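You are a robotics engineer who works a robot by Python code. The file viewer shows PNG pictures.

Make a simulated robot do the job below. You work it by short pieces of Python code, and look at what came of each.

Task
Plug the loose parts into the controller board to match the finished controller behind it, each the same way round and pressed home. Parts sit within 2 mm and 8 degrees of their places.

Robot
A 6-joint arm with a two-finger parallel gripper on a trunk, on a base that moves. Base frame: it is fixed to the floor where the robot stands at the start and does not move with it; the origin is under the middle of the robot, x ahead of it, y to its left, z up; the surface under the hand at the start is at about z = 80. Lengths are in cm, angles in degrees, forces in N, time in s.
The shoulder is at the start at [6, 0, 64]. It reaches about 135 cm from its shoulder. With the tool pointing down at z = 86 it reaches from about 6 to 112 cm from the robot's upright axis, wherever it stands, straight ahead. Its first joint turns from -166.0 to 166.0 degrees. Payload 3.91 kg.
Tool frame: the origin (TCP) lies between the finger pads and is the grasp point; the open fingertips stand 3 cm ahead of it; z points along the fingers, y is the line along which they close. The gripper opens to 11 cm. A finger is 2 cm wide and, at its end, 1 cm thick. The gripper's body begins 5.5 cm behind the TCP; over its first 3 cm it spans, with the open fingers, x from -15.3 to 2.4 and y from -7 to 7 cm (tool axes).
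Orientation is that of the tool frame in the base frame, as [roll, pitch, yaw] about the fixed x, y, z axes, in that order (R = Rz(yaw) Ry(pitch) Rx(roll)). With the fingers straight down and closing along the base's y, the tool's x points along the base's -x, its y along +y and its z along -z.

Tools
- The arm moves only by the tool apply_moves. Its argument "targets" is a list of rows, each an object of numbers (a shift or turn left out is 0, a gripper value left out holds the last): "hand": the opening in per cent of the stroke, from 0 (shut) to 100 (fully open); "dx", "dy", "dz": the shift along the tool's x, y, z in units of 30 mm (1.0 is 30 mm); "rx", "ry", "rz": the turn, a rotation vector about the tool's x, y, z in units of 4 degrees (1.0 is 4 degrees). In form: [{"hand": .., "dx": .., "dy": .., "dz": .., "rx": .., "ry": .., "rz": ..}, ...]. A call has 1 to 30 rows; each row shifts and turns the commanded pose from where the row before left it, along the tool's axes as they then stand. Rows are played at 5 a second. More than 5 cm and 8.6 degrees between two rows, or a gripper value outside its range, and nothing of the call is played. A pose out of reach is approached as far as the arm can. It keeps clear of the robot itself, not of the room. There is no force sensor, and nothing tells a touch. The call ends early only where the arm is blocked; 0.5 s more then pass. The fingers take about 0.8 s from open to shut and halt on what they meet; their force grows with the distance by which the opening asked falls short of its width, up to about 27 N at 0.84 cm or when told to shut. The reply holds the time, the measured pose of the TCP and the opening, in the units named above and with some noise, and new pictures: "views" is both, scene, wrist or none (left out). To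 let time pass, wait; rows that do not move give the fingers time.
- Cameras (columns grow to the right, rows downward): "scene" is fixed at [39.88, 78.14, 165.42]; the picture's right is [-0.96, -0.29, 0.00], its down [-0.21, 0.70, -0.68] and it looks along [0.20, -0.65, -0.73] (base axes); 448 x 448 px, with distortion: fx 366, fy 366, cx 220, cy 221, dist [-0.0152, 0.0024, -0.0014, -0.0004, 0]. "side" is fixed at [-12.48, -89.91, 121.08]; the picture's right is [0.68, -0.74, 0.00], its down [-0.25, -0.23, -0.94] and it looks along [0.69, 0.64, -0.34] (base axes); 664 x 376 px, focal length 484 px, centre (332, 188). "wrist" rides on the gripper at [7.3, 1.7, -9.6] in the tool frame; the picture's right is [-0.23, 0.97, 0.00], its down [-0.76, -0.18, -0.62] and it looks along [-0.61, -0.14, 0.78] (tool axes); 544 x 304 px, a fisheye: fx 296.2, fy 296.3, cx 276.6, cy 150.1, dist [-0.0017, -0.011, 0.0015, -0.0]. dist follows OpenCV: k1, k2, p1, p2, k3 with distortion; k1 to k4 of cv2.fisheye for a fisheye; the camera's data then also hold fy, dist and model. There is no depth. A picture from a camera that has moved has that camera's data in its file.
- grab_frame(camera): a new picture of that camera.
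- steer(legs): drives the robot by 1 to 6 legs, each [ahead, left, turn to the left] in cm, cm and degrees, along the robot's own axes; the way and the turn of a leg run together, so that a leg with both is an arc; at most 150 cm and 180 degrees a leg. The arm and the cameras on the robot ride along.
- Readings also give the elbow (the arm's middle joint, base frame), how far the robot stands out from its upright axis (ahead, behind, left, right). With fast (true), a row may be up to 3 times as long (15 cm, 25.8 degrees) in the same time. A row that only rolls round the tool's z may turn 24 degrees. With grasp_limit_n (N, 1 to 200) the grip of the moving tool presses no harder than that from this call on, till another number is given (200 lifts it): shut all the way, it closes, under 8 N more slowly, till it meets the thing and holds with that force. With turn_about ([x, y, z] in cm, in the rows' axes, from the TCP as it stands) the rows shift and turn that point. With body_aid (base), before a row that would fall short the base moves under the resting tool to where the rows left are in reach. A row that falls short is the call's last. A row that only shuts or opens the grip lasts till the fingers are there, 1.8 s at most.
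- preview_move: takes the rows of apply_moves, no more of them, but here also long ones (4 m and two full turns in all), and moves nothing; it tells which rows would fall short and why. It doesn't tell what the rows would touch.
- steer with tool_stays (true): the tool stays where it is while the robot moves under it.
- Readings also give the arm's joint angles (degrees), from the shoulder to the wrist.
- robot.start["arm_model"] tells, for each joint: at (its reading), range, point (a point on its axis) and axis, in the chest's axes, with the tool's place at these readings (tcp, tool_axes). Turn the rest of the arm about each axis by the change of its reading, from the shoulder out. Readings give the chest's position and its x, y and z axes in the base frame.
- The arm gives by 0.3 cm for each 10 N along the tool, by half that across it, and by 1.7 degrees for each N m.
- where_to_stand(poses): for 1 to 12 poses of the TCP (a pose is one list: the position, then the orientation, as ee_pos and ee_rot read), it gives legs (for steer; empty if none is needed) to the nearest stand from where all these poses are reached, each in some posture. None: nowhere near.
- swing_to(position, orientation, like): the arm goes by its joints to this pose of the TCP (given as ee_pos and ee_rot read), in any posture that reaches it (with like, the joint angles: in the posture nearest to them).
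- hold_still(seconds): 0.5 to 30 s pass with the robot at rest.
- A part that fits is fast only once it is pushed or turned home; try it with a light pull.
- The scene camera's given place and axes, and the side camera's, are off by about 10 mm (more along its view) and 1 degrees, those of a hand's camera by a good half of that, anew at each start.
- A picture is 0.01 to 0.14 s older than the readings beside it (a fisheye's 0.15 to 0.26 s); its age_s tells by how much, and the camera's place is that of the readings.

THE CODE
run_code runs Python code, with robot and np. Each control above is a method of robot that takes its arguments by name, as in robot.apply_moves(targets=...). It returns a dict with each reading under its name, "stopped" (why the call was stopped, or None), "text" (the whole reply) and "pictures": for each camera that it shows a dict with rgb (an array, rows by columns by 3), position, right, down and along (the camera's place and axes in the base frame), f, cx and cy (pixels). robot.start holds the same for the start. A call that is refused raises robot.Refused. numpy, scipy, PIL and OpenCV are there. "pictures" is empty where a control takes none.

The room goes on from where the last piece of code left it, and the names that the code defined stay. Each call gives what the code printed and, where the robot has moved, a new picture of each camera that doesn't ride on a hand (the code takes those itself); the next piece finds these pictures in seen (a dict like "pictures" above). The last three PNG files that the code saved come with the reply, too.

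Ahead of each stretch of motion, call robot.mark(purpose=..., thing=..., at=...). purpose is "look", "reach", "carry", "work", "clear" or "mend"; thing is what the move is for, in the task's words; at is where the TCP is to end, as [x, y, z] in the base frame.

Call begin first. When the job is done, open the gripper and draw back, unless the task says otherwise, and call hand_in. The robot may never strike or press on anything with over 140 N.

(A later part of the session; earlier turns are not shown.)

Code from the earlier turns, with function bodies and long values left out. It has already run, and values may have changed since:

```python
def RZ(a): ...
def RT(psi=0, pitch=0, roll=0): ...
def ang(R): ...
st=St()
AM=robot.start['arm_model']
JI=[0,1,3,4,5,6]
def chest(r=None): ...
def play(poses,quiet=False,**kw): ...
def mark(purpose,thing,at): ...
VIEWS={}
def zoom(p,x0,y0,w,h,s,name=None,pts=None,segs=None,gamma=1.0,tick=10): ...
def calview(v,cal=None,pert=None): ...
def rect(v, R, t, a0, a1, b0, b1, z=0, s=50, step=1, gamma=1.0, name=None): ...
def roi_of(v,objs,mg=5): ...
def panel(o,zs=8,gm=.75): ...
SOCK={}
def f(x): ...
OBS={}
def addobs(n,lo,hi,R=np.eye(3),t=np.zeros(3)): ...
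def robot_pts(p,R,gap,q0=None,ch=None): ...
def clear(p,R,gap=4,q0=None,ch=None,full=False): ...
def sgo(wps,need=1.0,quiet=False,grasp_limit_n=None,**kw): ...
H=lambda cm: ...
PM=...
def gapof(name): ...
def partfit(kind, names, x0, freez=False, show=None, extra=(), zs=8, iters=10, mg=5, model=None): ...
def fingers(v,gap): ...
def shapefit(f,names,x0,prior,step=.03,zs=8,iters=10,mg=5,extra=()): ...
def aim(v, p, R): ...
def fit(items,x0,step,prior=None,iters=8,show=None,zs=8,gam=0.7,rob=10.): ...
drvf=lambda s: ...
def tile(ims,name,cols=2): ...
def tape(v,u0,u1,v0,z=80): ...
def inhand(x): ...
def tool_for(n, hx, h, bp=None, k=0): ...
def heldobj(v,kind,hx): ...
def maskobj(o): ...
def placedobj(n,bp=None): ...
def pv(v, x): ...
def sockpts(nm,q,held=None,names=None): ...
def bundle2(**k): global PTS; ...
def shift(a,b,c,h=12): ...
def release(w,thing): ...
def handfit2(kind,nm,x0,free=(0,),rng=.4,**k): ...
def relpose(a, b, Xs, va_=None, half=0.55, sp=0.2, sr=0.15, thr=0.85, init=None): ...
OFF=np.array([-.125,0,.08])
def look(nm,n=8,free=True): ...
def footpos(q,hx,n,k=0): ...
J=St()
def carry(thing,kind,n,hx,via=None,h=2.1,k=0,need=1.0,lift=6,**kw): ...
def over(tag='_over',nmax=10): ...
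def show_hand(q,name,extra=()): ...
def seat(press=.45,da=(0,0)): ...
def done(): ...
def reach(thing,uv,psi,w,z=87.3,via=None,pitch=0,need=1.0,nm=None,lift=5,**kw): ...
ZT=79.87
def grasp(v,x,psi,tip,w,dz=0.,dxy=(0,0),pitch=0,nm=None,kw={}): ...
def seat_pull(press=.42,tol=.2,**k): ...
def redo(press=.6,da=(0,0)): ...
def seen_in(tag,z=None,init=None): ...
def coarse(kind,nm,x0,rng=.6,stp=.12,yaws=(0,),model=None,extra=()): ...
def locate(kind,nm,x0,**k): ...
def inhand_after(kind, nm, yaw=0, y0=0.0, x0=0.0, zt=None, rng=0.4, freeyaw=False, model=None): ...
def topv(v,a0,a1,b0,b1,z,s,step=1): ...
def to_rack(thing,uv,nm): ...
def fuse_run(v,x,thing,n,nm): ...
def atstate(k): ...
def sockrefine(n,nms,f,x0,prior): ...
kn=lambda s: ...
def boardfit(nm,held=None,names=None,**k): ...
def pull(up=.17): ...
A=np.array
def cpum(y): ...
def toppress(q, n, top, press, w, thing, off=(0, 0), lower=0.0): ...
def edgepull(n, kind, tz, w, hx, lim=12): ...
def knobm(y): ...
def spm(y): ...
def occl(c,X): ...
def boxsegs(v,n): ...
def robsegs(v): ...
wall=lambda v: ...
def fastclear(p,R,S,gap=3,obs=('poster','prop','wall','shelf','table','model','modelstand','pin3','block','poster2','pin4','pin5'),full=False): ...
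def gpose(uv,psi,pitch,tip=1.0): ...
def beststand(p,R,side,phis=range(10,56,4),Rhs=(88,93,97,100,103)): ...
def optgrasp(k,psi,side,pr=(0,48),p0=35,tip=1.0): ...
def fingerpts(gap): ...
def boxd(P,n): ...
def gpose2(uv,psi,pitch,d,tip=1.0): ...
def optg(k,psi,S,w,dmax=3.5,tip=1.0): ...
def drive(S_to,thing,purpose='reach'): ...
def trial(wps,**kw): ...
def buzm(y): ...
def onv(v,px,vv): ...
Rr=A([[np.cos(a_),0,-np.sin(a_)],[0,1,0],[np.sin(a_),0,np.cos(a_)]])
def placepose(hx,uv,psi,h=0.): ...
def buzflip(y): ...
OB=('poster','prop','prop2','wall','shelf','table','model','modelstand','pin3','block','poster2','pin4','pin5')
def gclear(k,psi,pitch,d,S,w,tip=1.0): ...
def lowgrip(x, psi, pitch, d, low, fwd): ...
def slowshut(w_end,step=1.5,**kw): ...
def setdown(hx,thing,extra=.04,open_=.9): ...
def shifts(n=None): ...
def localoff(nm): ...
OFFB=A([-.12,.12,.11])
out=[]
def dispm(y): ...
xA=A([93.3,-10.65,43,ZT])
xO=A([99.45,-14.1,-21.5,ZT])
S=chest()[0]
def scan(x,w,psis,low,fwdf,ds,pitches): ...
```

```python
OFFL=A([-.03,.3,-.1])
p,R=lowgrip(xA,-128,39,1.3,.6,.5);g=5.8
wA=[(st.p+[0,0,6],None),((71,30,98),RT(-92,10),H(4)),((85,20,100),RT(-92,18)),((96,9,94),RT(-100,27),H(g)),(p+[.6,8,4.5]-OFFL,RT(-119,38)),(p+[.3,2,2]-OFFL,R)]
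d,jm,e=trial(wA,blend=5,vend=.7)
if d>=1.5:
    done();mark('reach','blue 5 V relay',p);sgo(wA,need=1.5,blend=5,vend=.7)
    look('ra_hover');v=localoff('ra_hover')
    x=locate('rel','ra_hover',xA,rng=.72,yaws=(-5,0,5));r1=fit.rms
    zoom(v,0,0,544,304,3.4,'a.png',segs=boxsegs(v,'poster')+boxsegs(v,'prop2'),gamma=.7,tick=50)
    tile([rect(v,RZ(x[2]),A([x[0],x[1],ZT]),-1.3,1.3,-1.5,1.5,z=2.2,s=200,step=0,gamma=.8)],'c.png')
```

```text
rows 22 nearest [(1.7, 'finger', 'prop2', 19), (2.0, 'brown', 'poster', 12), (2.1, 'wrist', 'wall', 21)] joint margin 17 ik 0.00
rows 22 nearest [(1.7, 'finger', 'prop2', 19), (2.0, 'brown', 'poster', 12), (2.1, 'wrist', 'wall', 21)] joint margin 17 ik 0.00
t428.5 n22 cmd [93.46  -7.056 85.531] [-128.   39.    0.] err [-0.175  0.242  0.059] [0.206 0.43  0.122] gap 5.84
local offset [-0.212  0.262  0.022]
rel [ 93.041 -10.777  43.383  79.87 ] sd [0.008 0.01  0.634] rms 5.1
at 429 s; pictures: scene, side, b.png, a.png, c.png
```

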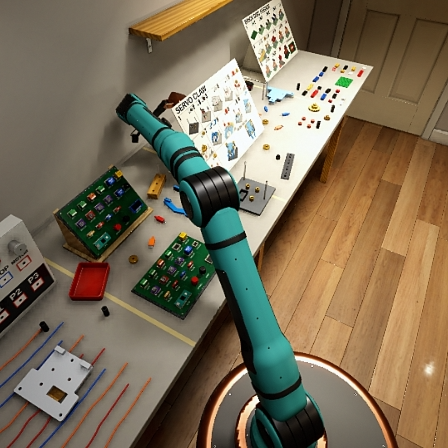

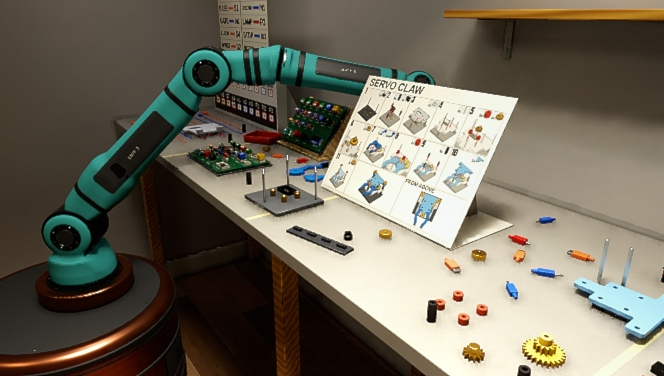

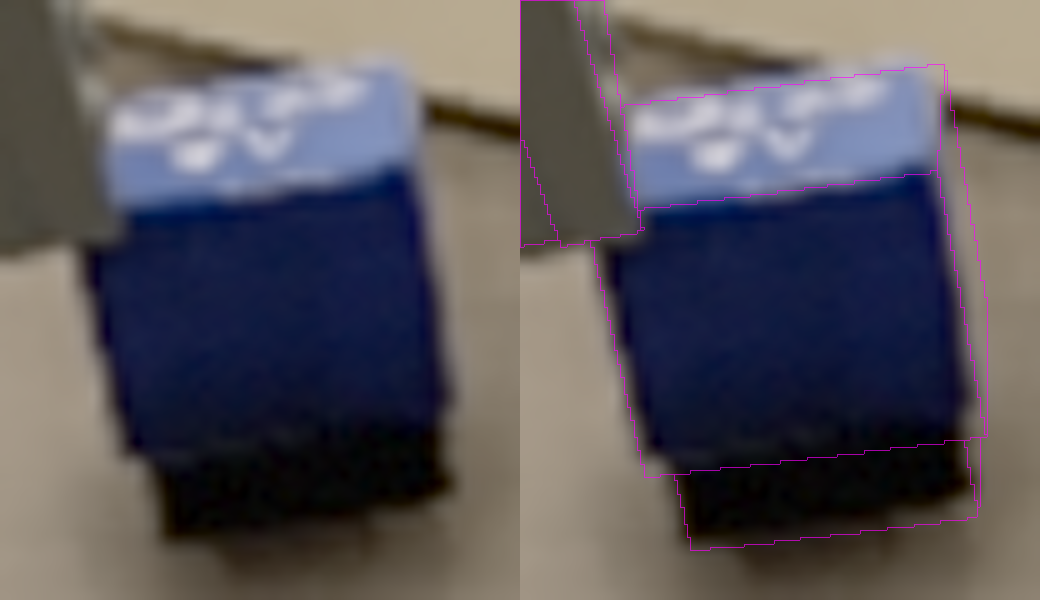

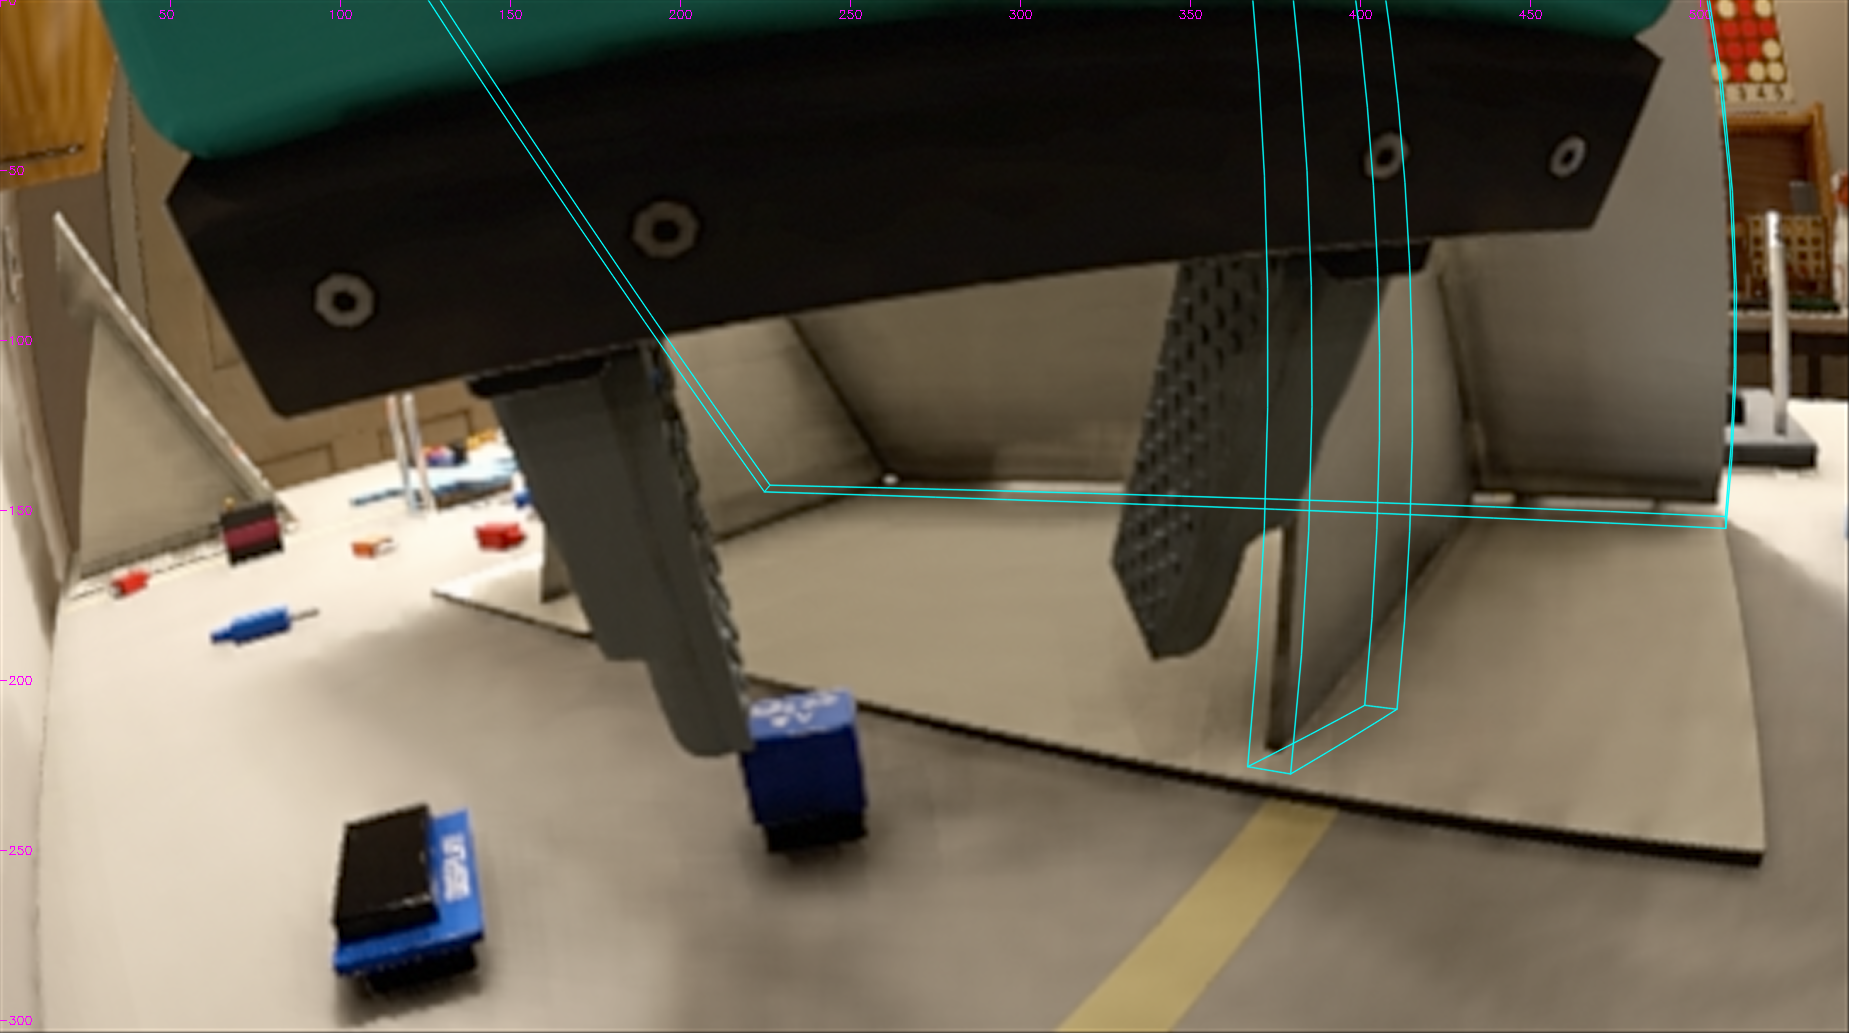

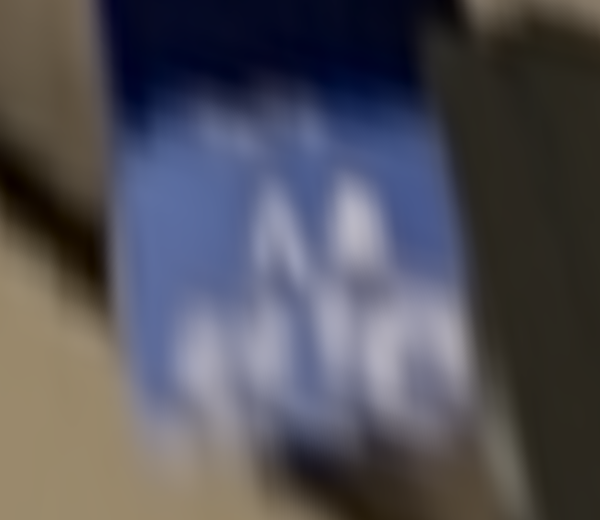

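```python
import inspect
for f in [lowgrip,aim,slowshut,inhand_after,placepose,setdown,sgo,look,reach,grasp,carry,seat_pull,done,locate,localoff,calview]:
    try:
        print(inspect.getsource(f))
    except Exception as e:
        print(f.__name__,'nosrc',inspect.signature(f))
print(OFF,OFFB)
print(st())
```

```text
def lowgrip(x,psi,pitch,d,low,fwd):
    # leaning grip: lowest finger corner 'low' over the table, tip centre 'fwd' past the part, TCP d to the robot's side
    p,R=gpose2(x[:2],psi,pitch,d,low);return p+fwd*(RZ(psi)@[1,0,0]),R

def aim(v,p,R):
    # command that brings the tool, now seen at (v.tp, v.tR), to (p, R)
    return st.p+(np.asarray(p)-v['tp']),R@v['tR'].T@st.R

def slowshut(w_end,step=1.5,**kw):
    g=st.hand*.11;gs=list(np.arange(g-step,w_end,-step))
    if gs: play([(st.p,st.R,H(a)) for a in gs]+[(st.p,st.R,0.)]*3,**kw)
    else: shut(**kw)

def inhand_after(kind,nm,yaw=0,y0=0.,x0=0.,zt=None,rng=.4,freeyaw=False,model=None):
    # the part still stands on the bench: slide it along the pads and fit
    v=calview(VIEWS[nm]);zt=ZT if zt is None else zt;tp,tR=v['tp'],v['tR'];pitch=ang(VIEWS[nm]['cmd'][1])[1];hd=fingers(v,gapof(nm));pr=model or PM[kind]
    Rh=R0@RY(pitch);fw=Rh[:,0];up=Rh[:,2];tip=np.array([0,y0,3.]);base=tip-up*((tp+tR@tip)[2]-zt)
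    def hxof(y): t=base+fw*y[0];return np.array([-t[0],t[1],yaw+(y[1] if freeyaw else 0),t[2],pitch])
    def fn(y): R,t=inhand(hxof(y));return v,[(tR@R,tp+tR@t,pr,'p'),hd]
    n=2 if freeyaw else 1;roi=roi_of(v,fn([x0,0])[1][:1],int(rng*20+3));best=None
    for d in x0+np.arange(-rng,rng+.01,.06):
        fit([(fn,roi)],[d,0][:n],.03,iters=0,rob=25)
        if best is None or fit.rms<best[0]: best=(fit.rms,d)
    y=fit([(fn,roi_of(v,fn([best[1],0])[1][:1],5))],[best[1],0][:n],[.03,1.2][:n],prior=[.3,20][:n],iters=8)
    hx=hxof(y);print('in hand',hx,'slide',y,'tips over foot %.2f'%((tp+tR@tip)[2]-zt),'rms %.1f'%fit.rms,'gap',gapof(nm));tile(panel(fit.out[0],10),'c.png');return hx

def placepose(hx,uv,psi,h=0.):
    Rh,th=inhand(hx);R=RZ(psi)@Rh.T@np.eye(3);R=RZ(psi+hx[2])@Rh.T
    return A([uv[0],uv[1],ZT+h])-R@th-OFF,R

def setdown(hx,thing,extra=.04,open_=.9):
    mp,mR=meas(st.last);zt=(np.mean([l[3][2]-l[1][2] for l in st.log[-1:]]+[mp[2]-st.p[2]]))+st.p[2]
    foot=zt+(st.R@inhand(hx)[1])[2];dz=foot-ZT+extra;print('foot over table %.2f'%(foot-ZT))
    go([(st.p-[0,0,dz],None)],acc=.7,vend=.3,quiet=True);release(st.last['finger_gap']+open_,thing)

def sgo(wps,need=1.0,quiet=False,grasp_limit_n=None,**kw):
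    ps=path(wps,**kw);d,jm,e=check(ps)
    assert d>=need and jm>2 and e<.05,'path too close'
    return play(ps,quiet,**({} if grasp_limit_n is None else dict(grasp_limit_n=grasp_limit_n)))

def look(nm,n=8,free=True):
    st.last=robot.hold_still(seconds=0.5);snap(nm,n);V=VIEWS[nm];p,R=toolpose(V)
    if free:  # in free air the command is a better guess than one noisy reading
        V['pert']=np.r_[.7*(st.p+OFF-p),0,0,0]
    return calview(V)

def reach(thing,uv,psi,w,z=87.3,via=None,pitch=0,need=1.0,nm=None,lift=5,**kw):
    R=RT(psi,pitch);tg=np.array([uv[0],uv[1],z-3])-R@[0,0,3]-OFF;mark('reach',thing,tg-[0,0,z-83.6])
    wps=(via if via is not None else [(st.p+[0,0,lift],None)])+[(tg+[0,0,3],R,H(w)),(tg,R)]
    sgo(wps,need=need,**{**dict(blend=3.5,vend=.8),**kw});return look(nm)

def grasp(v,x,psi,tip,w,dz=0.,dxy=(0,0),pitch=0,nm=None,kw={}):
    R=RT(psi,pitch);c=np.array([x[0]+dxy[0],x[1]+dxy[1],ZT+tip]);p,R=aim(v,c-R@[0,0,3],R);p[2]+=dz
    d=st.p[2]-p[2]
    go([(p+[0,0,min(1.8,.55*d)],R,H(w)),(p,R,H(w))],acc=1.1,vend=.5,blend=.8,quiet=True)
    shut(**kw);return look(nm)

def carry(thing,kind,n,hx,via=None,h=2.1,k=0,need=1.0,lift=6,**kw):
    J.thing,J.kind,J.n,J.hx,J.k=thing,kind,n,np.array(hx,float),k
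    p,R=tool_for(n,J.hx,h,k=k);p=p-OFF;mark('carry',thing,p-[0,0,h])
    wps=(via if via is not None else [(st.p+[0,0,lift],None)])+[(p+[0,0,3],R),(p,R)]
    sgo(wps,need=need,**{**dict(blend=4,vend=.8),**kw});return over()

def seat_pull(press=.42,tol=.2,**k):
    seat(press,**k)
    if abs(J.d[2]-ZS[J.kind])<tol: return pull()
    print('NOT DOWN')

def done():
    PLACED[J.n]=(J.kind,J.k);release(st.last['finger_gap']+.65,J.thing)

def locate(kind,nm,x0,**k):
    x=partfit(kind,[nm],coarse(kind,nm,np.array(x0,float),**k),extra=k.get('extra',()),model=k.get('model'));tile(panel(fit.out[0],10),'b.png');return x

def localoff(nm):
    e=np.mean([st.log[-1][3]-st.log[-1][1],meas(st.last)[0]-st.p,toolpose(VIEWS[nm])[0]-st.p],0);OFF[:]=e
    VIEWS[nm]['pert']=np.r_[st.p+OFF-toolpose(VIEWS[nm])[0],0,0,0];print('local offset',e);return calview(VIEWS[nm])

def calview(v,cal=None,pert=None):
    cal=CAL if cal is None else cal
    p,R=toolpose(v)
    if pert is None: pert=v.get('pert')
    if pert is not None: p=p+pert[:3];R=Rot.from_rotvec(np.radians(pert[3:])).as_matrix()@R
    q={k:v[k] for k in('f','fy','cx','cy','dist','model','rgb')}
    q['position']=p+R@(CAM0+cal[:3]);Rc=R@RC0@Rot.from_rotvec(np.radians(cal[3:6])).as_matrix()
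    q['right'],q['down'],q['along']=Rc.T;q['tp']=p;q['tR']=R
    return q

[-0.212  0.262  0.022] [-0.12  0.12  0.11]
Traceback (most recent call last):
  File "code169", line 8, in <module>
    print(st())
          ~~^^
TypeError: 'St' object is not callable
at 429 s; pictures: none, as the robot has not moved
```

```python
print(st.p,ang(st.R),st.hand,x)
from PIL import Image
Image.fromarray(VIEWS['ra_hover']['rgb'].astype(np.uint8)).resize((1088,608),Image.BICUBIC).save('a.png')
```

```text
[93.46  -7.056 85.531] [-128.   39.    0.] 52.72727272727272 [ 93.041 -10.777  43.383  79.87 ]
at 429 s; pictures: a.png
```

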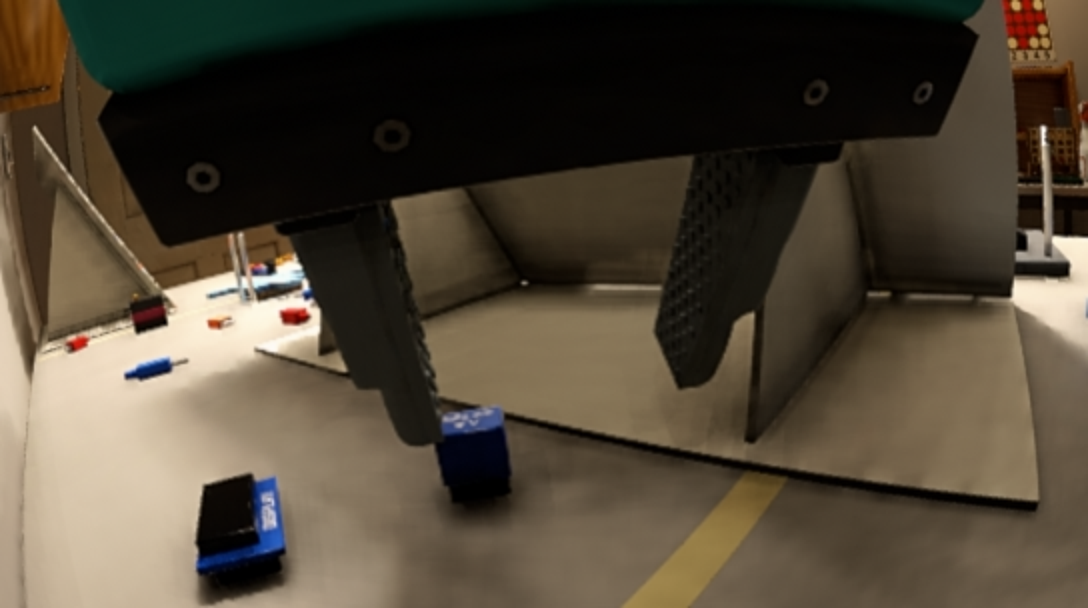

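```python
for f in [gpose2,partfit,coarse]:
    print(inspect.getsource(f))
print(PM['rel'])
p,R=lowgrip(x,-128,39,1.3,.6,.5); pc,Rc=aim(v,p,R)
print(p,pc,ang(Rc))
print(trial([(pc+[0,0,.6]+.3*(st.p-pc)*[1,1,0],Rc),(pc,Rc)],acc=.9,vend=.45))
print(clear(pc+OFF,Rc,5.8,full=True)[0][:8])
x=locate('rel','ra_hover',x[:3]);print(x)
```

```text
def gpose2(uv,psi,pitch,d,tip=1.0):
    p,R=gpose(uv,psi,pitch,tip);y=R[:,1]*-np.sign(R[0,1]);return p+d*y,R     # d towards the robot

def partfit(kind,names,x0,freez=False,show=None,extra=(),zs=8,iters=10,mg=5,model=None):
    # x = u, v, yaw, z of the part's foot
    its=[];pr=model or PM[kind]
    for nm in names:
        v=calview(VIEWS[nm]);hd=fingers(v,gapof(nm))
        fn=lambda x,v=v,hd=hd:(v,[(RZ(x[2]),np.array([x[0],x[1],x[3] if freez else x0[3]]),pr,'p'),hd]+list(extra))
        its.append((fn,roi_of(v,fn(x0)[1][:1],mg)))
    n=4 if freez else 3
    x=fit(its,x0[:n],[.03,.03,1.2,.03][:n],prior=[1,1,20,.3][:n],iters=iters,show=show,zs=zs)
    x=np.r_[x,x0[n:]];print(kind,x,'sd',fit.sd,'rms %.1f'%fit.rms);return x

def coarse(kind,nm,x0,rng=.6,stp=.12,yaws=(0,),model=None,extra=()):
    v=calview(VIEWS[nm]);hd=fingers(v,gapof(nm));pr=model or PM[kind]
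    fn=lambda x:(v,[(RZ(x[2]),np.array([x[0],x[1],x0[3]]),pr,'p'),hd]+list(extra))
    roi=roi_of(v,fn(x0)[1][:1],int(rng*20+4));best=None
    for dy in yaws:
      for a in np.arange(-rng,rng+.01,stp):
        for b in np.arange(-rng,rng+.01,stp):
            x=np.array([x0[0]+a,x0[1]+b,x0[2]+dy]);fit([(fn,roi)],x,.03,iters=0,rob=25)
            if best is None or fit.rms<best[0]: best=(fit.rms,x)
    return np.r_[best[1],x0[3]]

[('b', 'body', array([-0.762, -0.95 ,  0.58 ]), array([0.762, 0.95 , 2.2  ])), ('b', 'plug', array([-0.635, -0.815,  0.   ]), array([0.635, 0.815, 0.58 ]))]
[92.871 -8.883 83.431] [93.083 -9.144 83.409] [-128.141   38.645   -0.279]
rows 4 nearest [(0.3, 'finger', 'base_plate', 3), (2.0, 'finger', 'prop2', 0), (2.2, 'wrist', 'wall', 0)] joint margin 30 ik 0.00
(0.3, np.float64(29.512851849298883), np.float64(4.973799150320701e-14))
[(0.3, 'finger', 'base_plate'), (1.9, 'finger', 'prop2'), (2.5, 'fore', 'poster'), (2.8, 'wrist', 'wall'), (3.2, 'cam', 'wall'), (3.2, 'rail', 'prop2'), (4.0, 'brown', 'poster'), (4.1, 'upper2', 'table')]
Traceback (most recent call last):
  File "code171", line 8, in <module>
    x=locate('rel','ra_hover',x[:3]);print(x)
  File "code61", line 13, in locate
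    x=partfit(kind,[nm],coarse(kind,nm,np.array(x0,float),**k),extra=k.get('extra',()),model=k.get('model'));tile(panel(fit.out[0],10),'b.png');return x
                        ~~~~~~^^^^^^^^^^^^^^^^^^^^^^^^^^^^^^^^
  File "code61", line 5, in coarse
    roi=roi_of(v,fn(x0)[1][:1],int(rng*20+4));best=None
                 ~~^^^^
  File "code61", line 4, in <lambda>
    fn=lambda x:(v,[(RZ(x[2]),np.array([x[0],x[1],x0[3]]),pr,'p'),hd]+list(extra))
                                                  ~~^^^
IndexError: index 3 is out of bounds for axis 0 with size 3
at 429 s; pictures: none, as the robot has not moved
```

```python
mark('reach','blue relay',p)
sgo([(pc+[0,0,.6]+.3*(st.p-pc)*[1,1,0],Rc),(pc,Rc)],need=.1,acc=.9,vend=.45)
slowshut(1.8)
v=look('ra_grip')
hx=inhand_after('rel','ra_grip',yaw=0,x0=-.5,freeyaw=True)
Image.fromarray(VIEWS['ra_grip']['rgb'].astype(np.uint8)).resize((1088,608),Image.BICUBIC).save('a.png')
```

```text
rows 4 nearest [(0.3, 'finger', 'base_plate', 3), (2.0, 'finger', 'prop2', 0), (2.2, 'wrist', 'wall', 0)] joint margin 30 ik 0.00
t431.0 n4 cmd [93.083 -9.144 83.409] [-128.141   38.645   -0.279] err [-0.15   0.283  0.051] [ 0.068  0.501 -0.123] gap 5.84
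t432.8 n5 cmd [93.083 -9.144 83.409] [-128.141   38.645   -0.279] err [-0.102  0.252  0.091] [0.115 0.562 0.115] gap 2.12
in hand [-0.879  0.    -4.407  3.857 38.645] slide [-0.151 -4.407] tips over foot 1.22 rms 4.7 gap 2.12
at 433 s; pictures: scene, side, c.png, a.png
```

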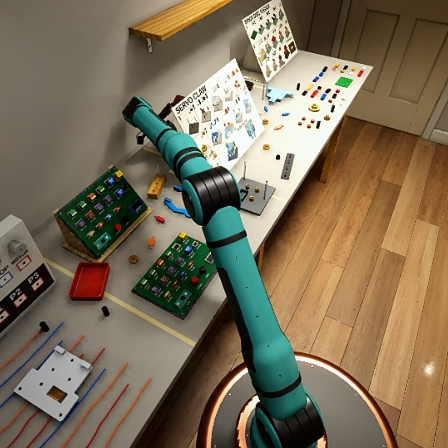

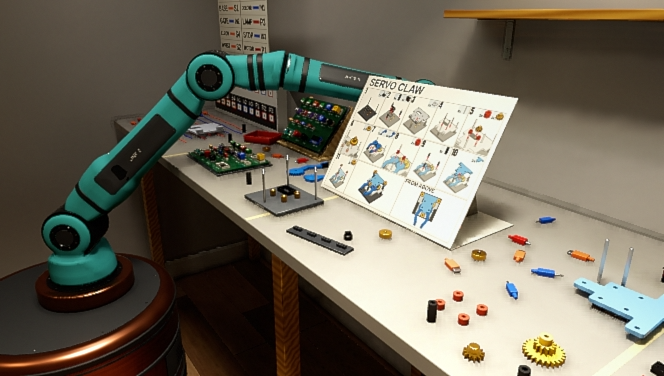

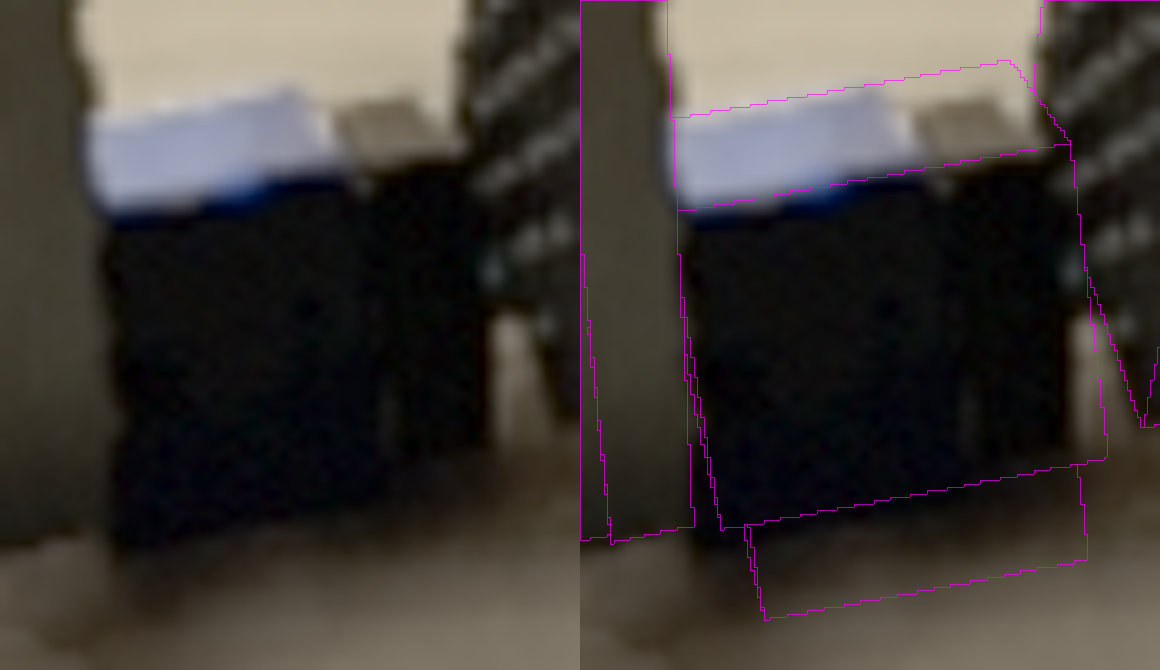

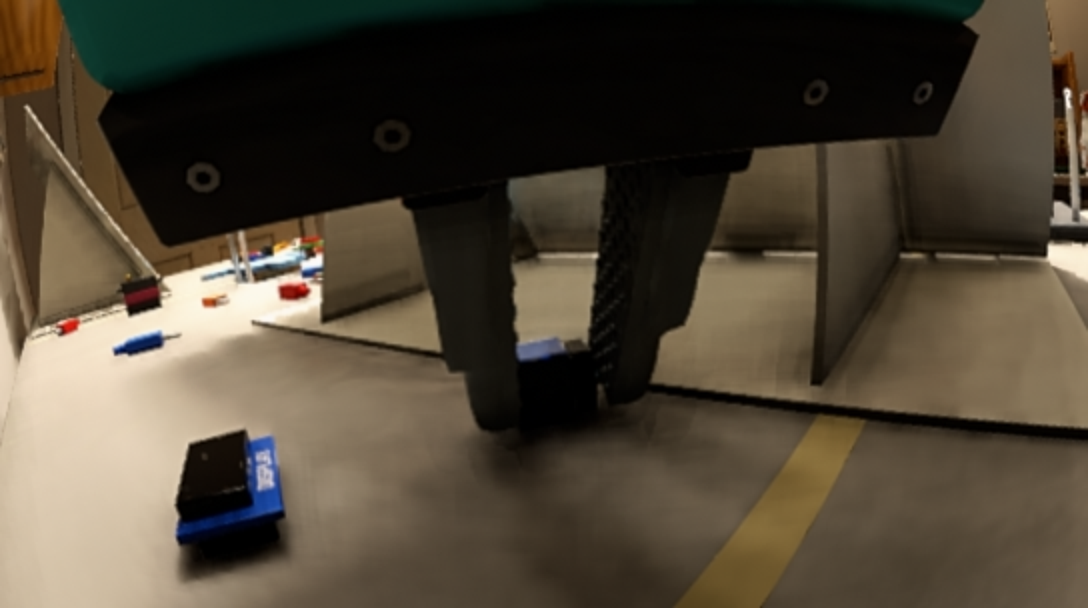

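```python
v=calview(VIEWS['ra_grip']);hd=fingers(v,gapof('ra_grip'))
def side_R(psi,sgn=1):
    # part lying with its top toward tool +y
    a=RZ(psi)@[1,0,0];z=sgn*(RZ(psi)@[0,1,0]);return np.c_[a,np.cross(z,a),z]
tipc=v['tp']+v['tR']@[0,0,3]
def fnS(y):
    Rp=side_R(-128)@RZ(y[2]);c=tipc*[1,1,0]+[0,0,ZT+.95+y[1]]+y[0]*(RZ(-128)@[1,0,0])
    return v,[(Rp,c-Rp@[0,0,1.1],PM['rel'],'p'),hd]
roi=roi_of(v,fnS([-.5,0,0])[1][:1],10)
for d in np.arange(-1.2,.6,.15):
    fit([(fnS,roi)],[d,0,0],.03,iters=0,rob=25);print(round(d,2),round(fit.rms,2),end=' | ')
y=fit([(fnS,roi)],[-.4,0,0],[.03,.03,1.5],prior=[.5,.15,8],iters=12);print(y,fit.rms)
tile(panel(fit.out[0],8),'b.png')
tile([zoom(VIEWS['ra_grip'],240,150,80,80,8,gamma=.4),zoom(VIEWS['ra_hover'],195,185,80,80,8,gamma=.5)],'a.png')
print({k:np.round(s,2).tolist() for k,s in SOCK.items()})
```

```text
-1.2 8.03 | -1.05 7.75 | -0.9 7.19 | -0.75 6.64 | -0.6 6.7 | -0.45 6.94 | -0.3 7.01 | -0.15 7.03 | -0.0 7.08 | 0.15 7.17 | 0.3 7.27 | 0.45 7.32 | [-0.313 -0.113 -8.467] 4.51680253883985
Traceback (most recent call last):
  File "code173", line 15, in <module>
    print({k:np.round(s,2).tolist() for k,s in SOCK.items()})
             ~~~~~~~~^^^^^
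numpy._core._exceptions._UFuncNoLoopError: ufunc 'multiply' did not contain a loop with signature matching types (dtype('<U32'), dtype('float64')) -> None
at 433 s; pictures: b.png, a.png
```

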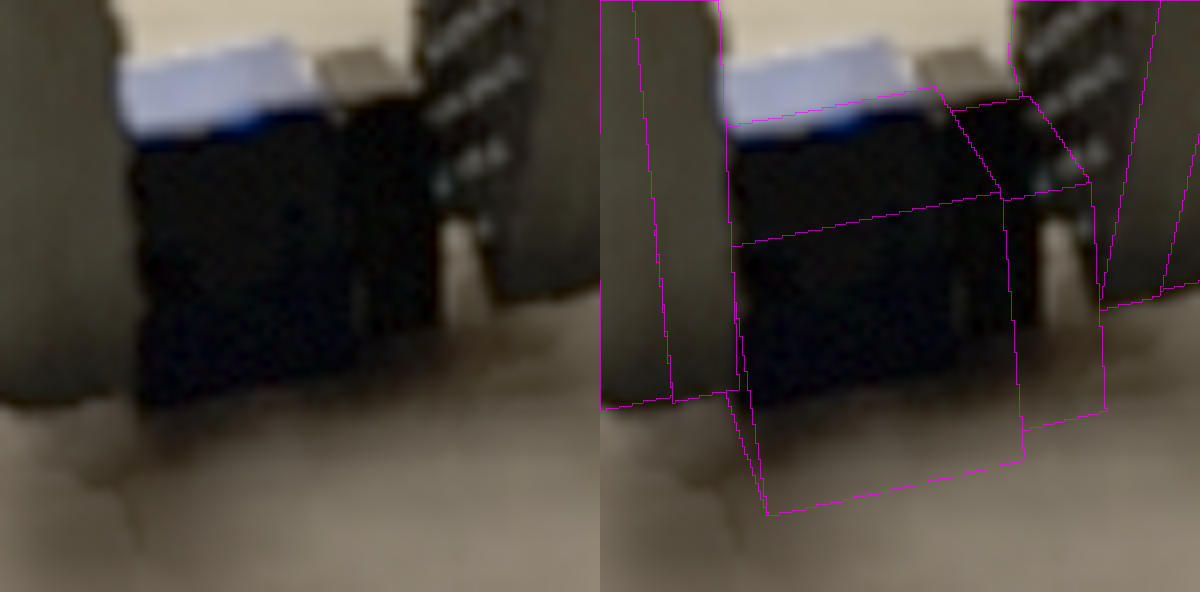

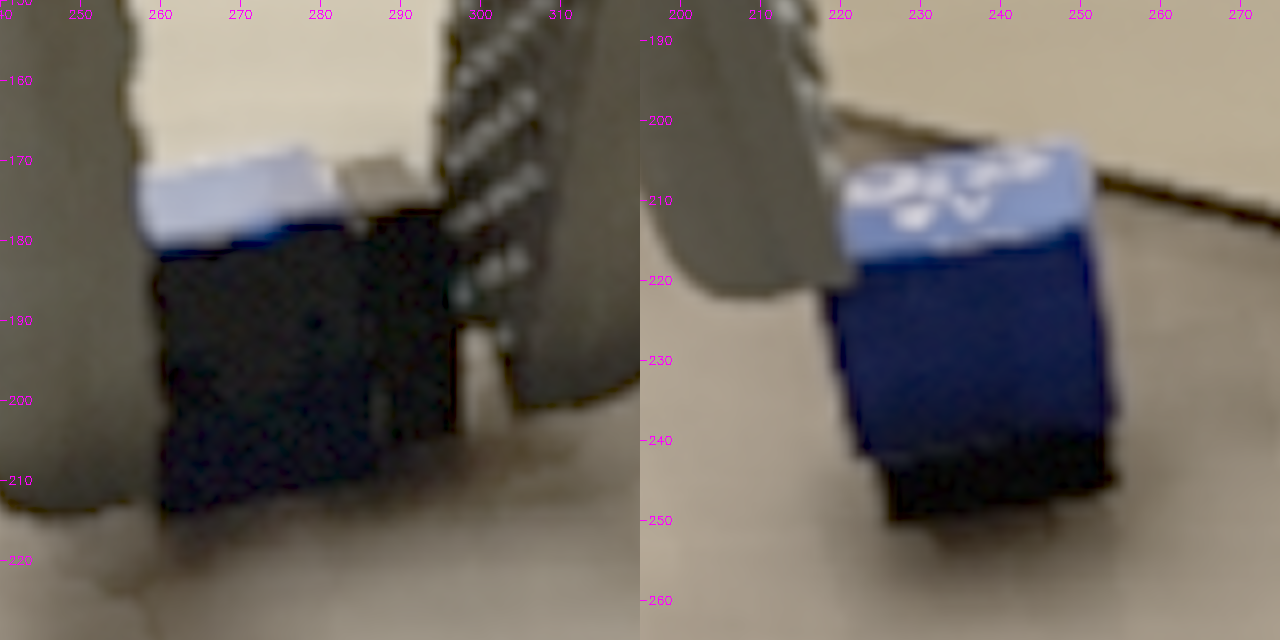

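```python
roi=roi_of(v,fnS([.4,0,0])[1][:1],14)
for d in np.arange(0,2.2,.15):
    fit([(fnS,roi)],[d,0,0],.03,iters=0,rob=25);print(round(d,2),round(fit.rms,2),end=' | ')
res=[]
for d in(.6,1.0,1.4):
    roi=roi_of(v,fnS([d,0,0])[1][:1],6)
    y=fit([(fnS,roi)],[d,0,0],[.03,.03,1.5],prior=[.5,.15,8],iters=14);print(y,fit.rms);res.append(panel(fit.out[0],6)[1])
tile(res,'b.png',cols=3)
print(SOCK)
```

```text
0.0 7.21 | 0.15 7.29 | 0.3 7.38 | 0.45 7.4 | 0.6 7.02 | 0.75 6.36 | 0.9 6.46 | 1.05 7.36 | 1.2 8.14 | 1.35 8.52 | 1.5 8.63 | 1.65 8.66 | 1.8 8.66 | 1.95 8.63 | 2.1 8.58 | [0.774 0.012 0.435] 4.451996842609604
[ 0.87  -0.019  0.482] 4.332655909137648
[ 0.875 -0.021  0.496] 4.162410696998068
{'out1': [5.808464, 9.05086, 'term'], 'drv1': [2.108552, 9.05086, 'drv'], 'fuse1': [-1.606279, 9.05086, 'fuse'], 'out2': [5.808464, 5.350948, 'term'], 'drv2': [2.108552, 5.350948, 'drv'], 'fuse2': [-1.606279, 5.350948, 'fuse'], 'out3': [5.808464, 1.651036, 'term'], 'drv3': [2.108552, 1.651036, 'drv'], 'fuse3': [-1.606279, 1.651036, 'fuse'], 'out4': [5.808464, -2.048876, 'term'], 'drv4': [2.108552, -2.048876, 'drv'], 'fuse4': [-1.606279, -2.048876, 'fuse'], 'rel1': [5.76868, -5.972573000000001, 'rel'], 'rel2': [5.76868, -9.568052, 'rel'], 'rel3': [1.576441, -5.972573000000001, 'rel'], 'buz': [1.576441, -9.568052, 'buz'], 'cpu': [-5.495, 7.66, 'cpu'], 'disp': [-5.0724599999999995, -7.936908000000001, 'disp'], 'speed': [-5.51, 1.87, 'knob'], 'grip': [-5.51, -2.12, 'knob']}
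at 433 s; pictures: b.png
```

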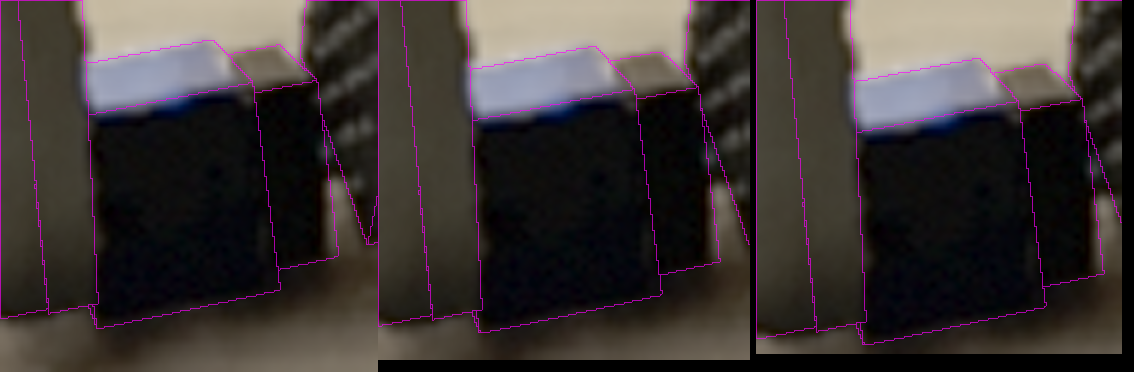

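```python
fw=RZ(-128)@[1,0,0]
pn=st.p+1.3*fw-[0,0,.12]
print(clear(pn+OFF,st.R,3.2,full=True)[0][:8])
print(OBS['base_plate'],OBS['prop2'])
```

```text
[(0.2, 'finger', 'base_plate'), (1.5, 'fore', 'poster'), (2.3, 'rail', 'prop2'), (3.1, 'finger', 'prop2'), (3.3, 'brown', 'poster'), (3.5, 'teal', 'prop2'), (3.6, 'wrist', 'wall'), (4.0, 'cam', 'wall')]
(array([[1., 0., 0.],
       [0., 1., 0.],
       [0., 0., 1.]]), array([0., 0., 0.]), array([ 70.3, -38.8,  79. ]), array([89.4,  3.7, 80.1])) (array([[-0.264,  0.   , -0.965],
       [ 0.   ,  1.   ,  0.   ],
       [ 0.965,  0.   , -0.264]]), array([88.3,  0. , 80. ]), array([ 0. , -5.2,  0. ]), array([22.2, -4.4,  7. ]))
at 433 s; pictures: none, as the robot has not moved
```

```python
pn=st.p+1.2*fw-[0,0,.1];p0=st.p.copy();R=st.R
mark('mend','blue relay',pn+OFF)
play([(p0,R,H(3.2)),(p0+.25*(pn-p0),R,H(3.2)),(p0+.7*(pn-p0),R,H(3.2)),(pn,R,H(3.2)),(pn,R,H(3.2)),(pn,R,0.)])
v=look('ra_grip2');hd=fingers(v,gapof('ra_grip2'));tipc=v['tp']+v['tR']@[0,0,3]
roi=roi_of(v,fnS([-.3,0,0])[1][:1],14);best=None
for d in np.arange(-1.2,1.2,.1):
    fit([(fnS,roi)],[d,0,0],.03,iters=0,rob=25)
    if best is None or fit.rms<best[0]: best=(fit.rms,d)
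y=fit([(fnS,roi_of(v,fnS([best[1],0,0])[1][:1],6))],[best[1],0,0],[.03,.03,1.5],prior=[.5,.15,8],iters=14);print(best,y,fit.rms,tipc[2]-ZT)
tile(panel(fit.out[0],8),'b.png')
```

```text
t435.2 n6 cmd [ 92.344 -10.09   83.309] [-128.141   38.645   -0.279] err [-0.181  0.38  -0.019] [ 0.111  0.07  -0.072] gap 2.12
(np.float64(5.256186070106102), np.float64(-0.29999999999999916)) [-0.293 -0.033  1.449] 3.5950462119632287 1.08594685345129
at 436 s; pictures: scene, side, b.png
```

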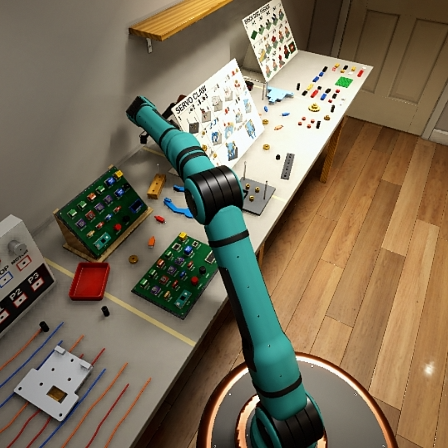

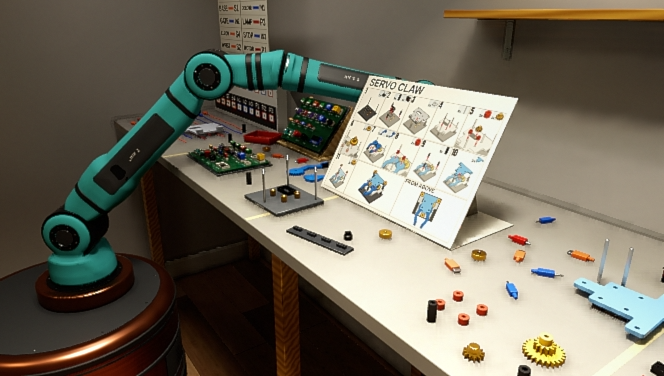

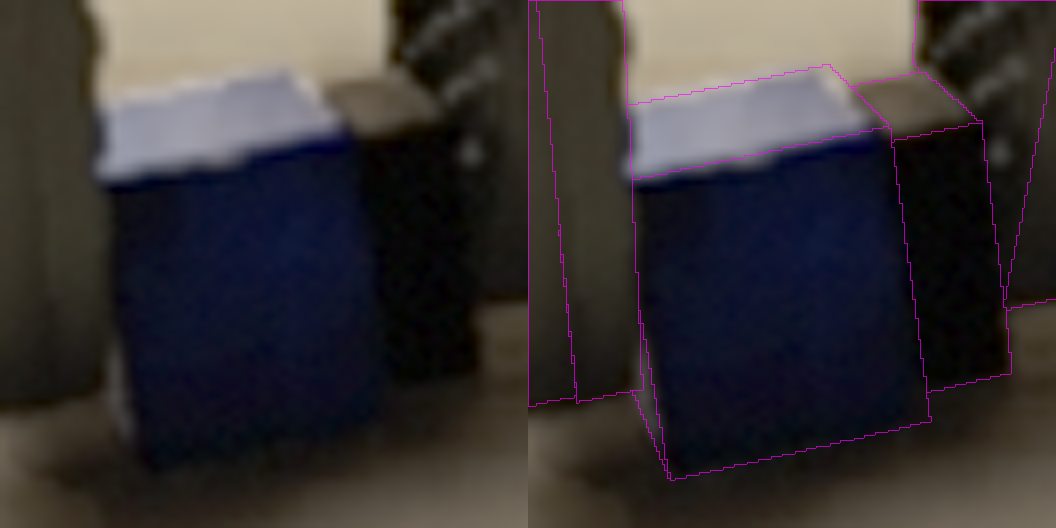

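```python
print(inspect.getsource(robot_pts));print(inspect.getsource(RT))
for k,(Ro,t,lo,hi) in OBS.items(): print(k,np.round(t,1),np.round(lo,1),np.round(hi,1))
print(AM['range'],JI,st.last['joint angles'])
print(st.last['text'])
```

```text
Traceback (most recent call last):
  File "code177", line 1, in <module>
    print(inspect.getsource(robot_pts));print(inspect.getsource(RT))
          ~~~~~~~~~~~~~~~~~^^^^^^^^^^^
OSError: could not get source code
at 436 s; pictures: none, as the robot has not moved
```

```python
for k,(Ro,t,lo,hi) in OBS.items(): print(k,np.round(t,1),np.round(lo,1),np.round(hi,1))
print(AM['range'],JI,st.last['joint angles'])
print(st.last['text'])
q,e,G=robot_pts(A([50,20,84.]),RT(0,0),3,None,None)
print(q,e)
for k,(P,r) in G.items(): print(k,r,np.round(P.min(0)-[50,20,84],1),np.round(P.max(0)-[50,20,84],1))
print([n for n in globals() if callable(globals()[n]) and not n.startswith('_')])
```

```text
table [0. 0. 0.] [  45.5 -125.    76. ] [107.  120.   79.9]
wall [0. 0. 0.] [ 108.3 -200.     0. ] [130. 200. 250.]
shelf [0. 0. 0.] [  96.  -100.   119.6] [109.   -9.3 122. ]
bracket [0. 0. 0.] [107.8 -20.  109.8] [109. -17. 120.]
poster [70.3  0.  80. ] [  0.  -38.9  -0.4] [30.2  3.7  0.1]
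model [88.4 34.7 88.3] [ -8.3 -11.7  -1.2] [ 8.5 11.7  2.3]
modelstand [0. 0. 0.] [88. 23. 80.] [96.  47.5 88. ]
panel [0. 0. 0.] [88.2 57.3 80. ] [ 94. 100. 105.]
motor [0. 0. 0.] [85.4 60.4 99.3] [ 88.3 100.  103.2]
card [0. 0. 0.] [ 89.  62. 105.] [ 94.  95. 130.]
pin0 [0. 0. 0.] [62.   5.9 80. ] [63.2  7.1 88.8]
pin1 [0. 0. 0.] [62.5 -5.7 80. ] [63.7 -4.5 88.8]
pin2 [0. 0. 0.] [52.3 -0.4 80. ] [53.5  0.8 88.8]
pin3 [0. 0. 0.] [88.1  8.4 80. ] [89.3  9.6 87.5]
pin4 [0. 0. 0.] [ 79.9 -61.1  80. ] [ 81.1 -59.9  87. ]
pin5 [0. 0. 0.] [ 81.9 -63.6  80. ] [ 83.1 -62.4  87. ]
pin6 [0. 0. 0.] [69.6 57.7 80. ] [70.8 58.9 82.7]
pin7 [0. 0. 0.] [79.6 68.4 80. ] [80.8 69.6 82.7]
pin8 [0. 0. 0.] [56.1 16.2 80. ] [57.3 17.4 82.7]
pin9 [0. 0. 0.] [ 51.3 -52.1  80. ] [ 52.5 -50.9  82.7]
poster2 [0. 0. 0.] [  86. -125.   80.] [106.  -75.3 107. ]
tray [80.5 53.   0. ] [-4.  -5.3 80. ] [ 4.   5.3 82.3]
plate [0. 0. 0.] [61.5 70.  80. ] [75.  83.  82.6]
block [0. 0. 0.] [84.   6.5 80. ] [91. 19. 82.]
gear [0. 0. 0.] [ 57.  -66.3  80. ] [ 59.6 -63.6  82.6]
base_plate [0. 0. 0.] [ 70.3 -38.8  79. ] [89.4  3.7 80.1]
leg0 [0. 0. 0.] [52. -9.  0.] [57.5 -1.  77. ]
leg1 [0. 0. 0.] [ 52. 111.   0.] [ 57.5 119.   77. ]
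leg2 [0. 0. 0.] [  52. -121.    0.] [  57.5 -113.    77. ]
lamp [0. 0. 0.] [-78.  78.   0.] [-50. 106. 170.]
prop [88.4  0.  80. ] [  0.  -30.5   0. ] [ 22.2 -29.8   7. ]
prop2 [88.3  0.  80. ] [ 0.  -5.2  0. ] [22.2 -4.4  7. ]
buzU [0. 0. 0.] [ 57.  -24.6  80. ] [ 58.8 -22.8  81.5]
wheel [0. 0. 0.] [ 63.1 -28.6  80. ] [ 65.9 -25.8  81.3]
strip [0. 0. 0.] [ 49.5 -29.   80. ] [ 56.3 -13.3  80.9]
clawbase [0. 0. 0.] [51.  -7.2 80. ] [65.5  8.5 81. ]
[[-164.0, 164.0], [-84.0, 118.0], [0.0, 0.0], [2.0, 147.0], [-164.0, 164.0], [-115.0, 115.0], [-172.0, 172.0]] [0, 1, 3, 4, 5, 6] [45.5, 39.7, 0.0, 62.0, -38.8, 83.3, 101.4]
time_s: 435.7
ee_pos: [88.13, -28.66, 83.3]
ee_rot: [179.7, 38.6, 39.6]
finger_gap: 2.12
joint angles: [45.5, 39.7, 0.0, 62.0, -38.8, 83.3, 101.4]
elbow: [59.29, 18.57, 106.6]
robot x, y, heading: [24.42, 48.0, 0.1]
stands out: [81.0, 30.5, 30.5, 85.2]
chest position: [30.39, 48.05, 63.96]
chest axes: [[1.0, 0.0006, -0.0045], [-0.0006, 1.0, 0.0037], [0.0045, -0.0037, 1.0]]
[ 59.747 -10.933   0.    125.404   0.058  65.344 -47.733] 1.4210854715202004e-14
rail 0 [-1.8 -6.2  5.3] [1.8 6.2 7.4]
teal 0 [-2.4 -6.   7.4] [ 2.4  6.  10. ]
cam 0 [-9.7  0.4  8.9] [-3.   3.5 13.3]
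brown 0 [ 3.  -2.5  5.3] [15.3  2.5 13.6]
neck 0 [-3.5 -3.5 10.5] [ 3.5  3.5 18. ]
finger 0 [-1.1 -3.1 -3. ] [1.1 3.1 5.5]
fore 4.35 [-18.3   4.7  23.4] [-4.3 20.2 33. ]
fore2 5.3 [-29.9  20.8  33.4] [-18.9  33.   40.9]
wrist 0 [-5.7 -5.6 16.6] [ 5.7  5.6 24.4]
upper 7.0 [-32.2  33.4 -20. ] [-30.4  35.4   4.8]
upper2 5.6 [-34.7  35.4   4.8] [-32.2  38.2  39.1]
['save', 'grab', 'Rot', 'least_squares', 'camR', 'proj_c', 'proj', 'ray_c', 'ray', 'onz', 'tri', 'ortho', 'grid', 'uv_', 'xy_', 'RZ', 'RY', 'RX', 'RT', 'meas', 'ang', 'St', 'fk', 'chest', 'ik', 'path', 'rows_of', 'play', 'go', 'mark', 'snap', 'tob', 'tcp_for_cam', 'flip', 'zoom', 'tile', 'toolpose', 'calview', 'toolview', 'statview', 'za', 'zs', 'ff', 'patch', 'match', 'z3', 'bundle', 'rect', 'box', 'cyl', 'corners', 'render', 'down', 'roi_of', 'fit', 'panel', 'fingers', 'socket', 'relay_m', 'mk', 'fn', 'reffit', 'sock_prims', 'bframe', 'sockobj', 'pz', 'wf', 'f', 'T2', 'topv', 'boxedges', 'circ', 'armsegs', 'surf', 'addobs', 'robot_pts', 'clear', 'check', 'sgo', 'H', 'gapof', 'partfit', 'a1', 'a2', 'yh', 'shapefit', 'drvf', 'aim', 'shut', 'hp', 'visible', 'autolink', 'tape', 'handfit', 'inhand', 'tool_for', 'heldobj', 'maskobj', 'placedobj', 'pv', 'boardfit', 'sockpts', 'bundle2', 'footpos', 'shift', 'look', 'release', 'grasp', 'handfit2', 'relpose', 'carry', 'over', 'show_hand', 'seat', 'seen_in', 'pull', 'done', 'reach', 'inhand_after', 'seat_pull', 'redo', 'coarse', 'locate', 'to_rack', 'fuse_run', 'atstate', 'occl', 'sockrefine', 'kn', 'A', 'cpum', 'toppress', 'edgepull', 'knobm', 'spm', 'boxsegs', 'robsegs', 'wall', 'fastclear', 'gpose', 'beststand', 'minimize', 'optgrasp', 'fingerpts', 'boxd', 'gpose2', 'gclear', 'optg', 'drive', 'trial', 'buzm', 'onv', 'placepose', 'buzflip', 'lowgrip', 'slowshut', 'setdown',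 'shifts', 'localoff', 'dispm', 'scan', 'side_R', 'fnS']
at 436 s; pictures: none, as the robot has not moved
```

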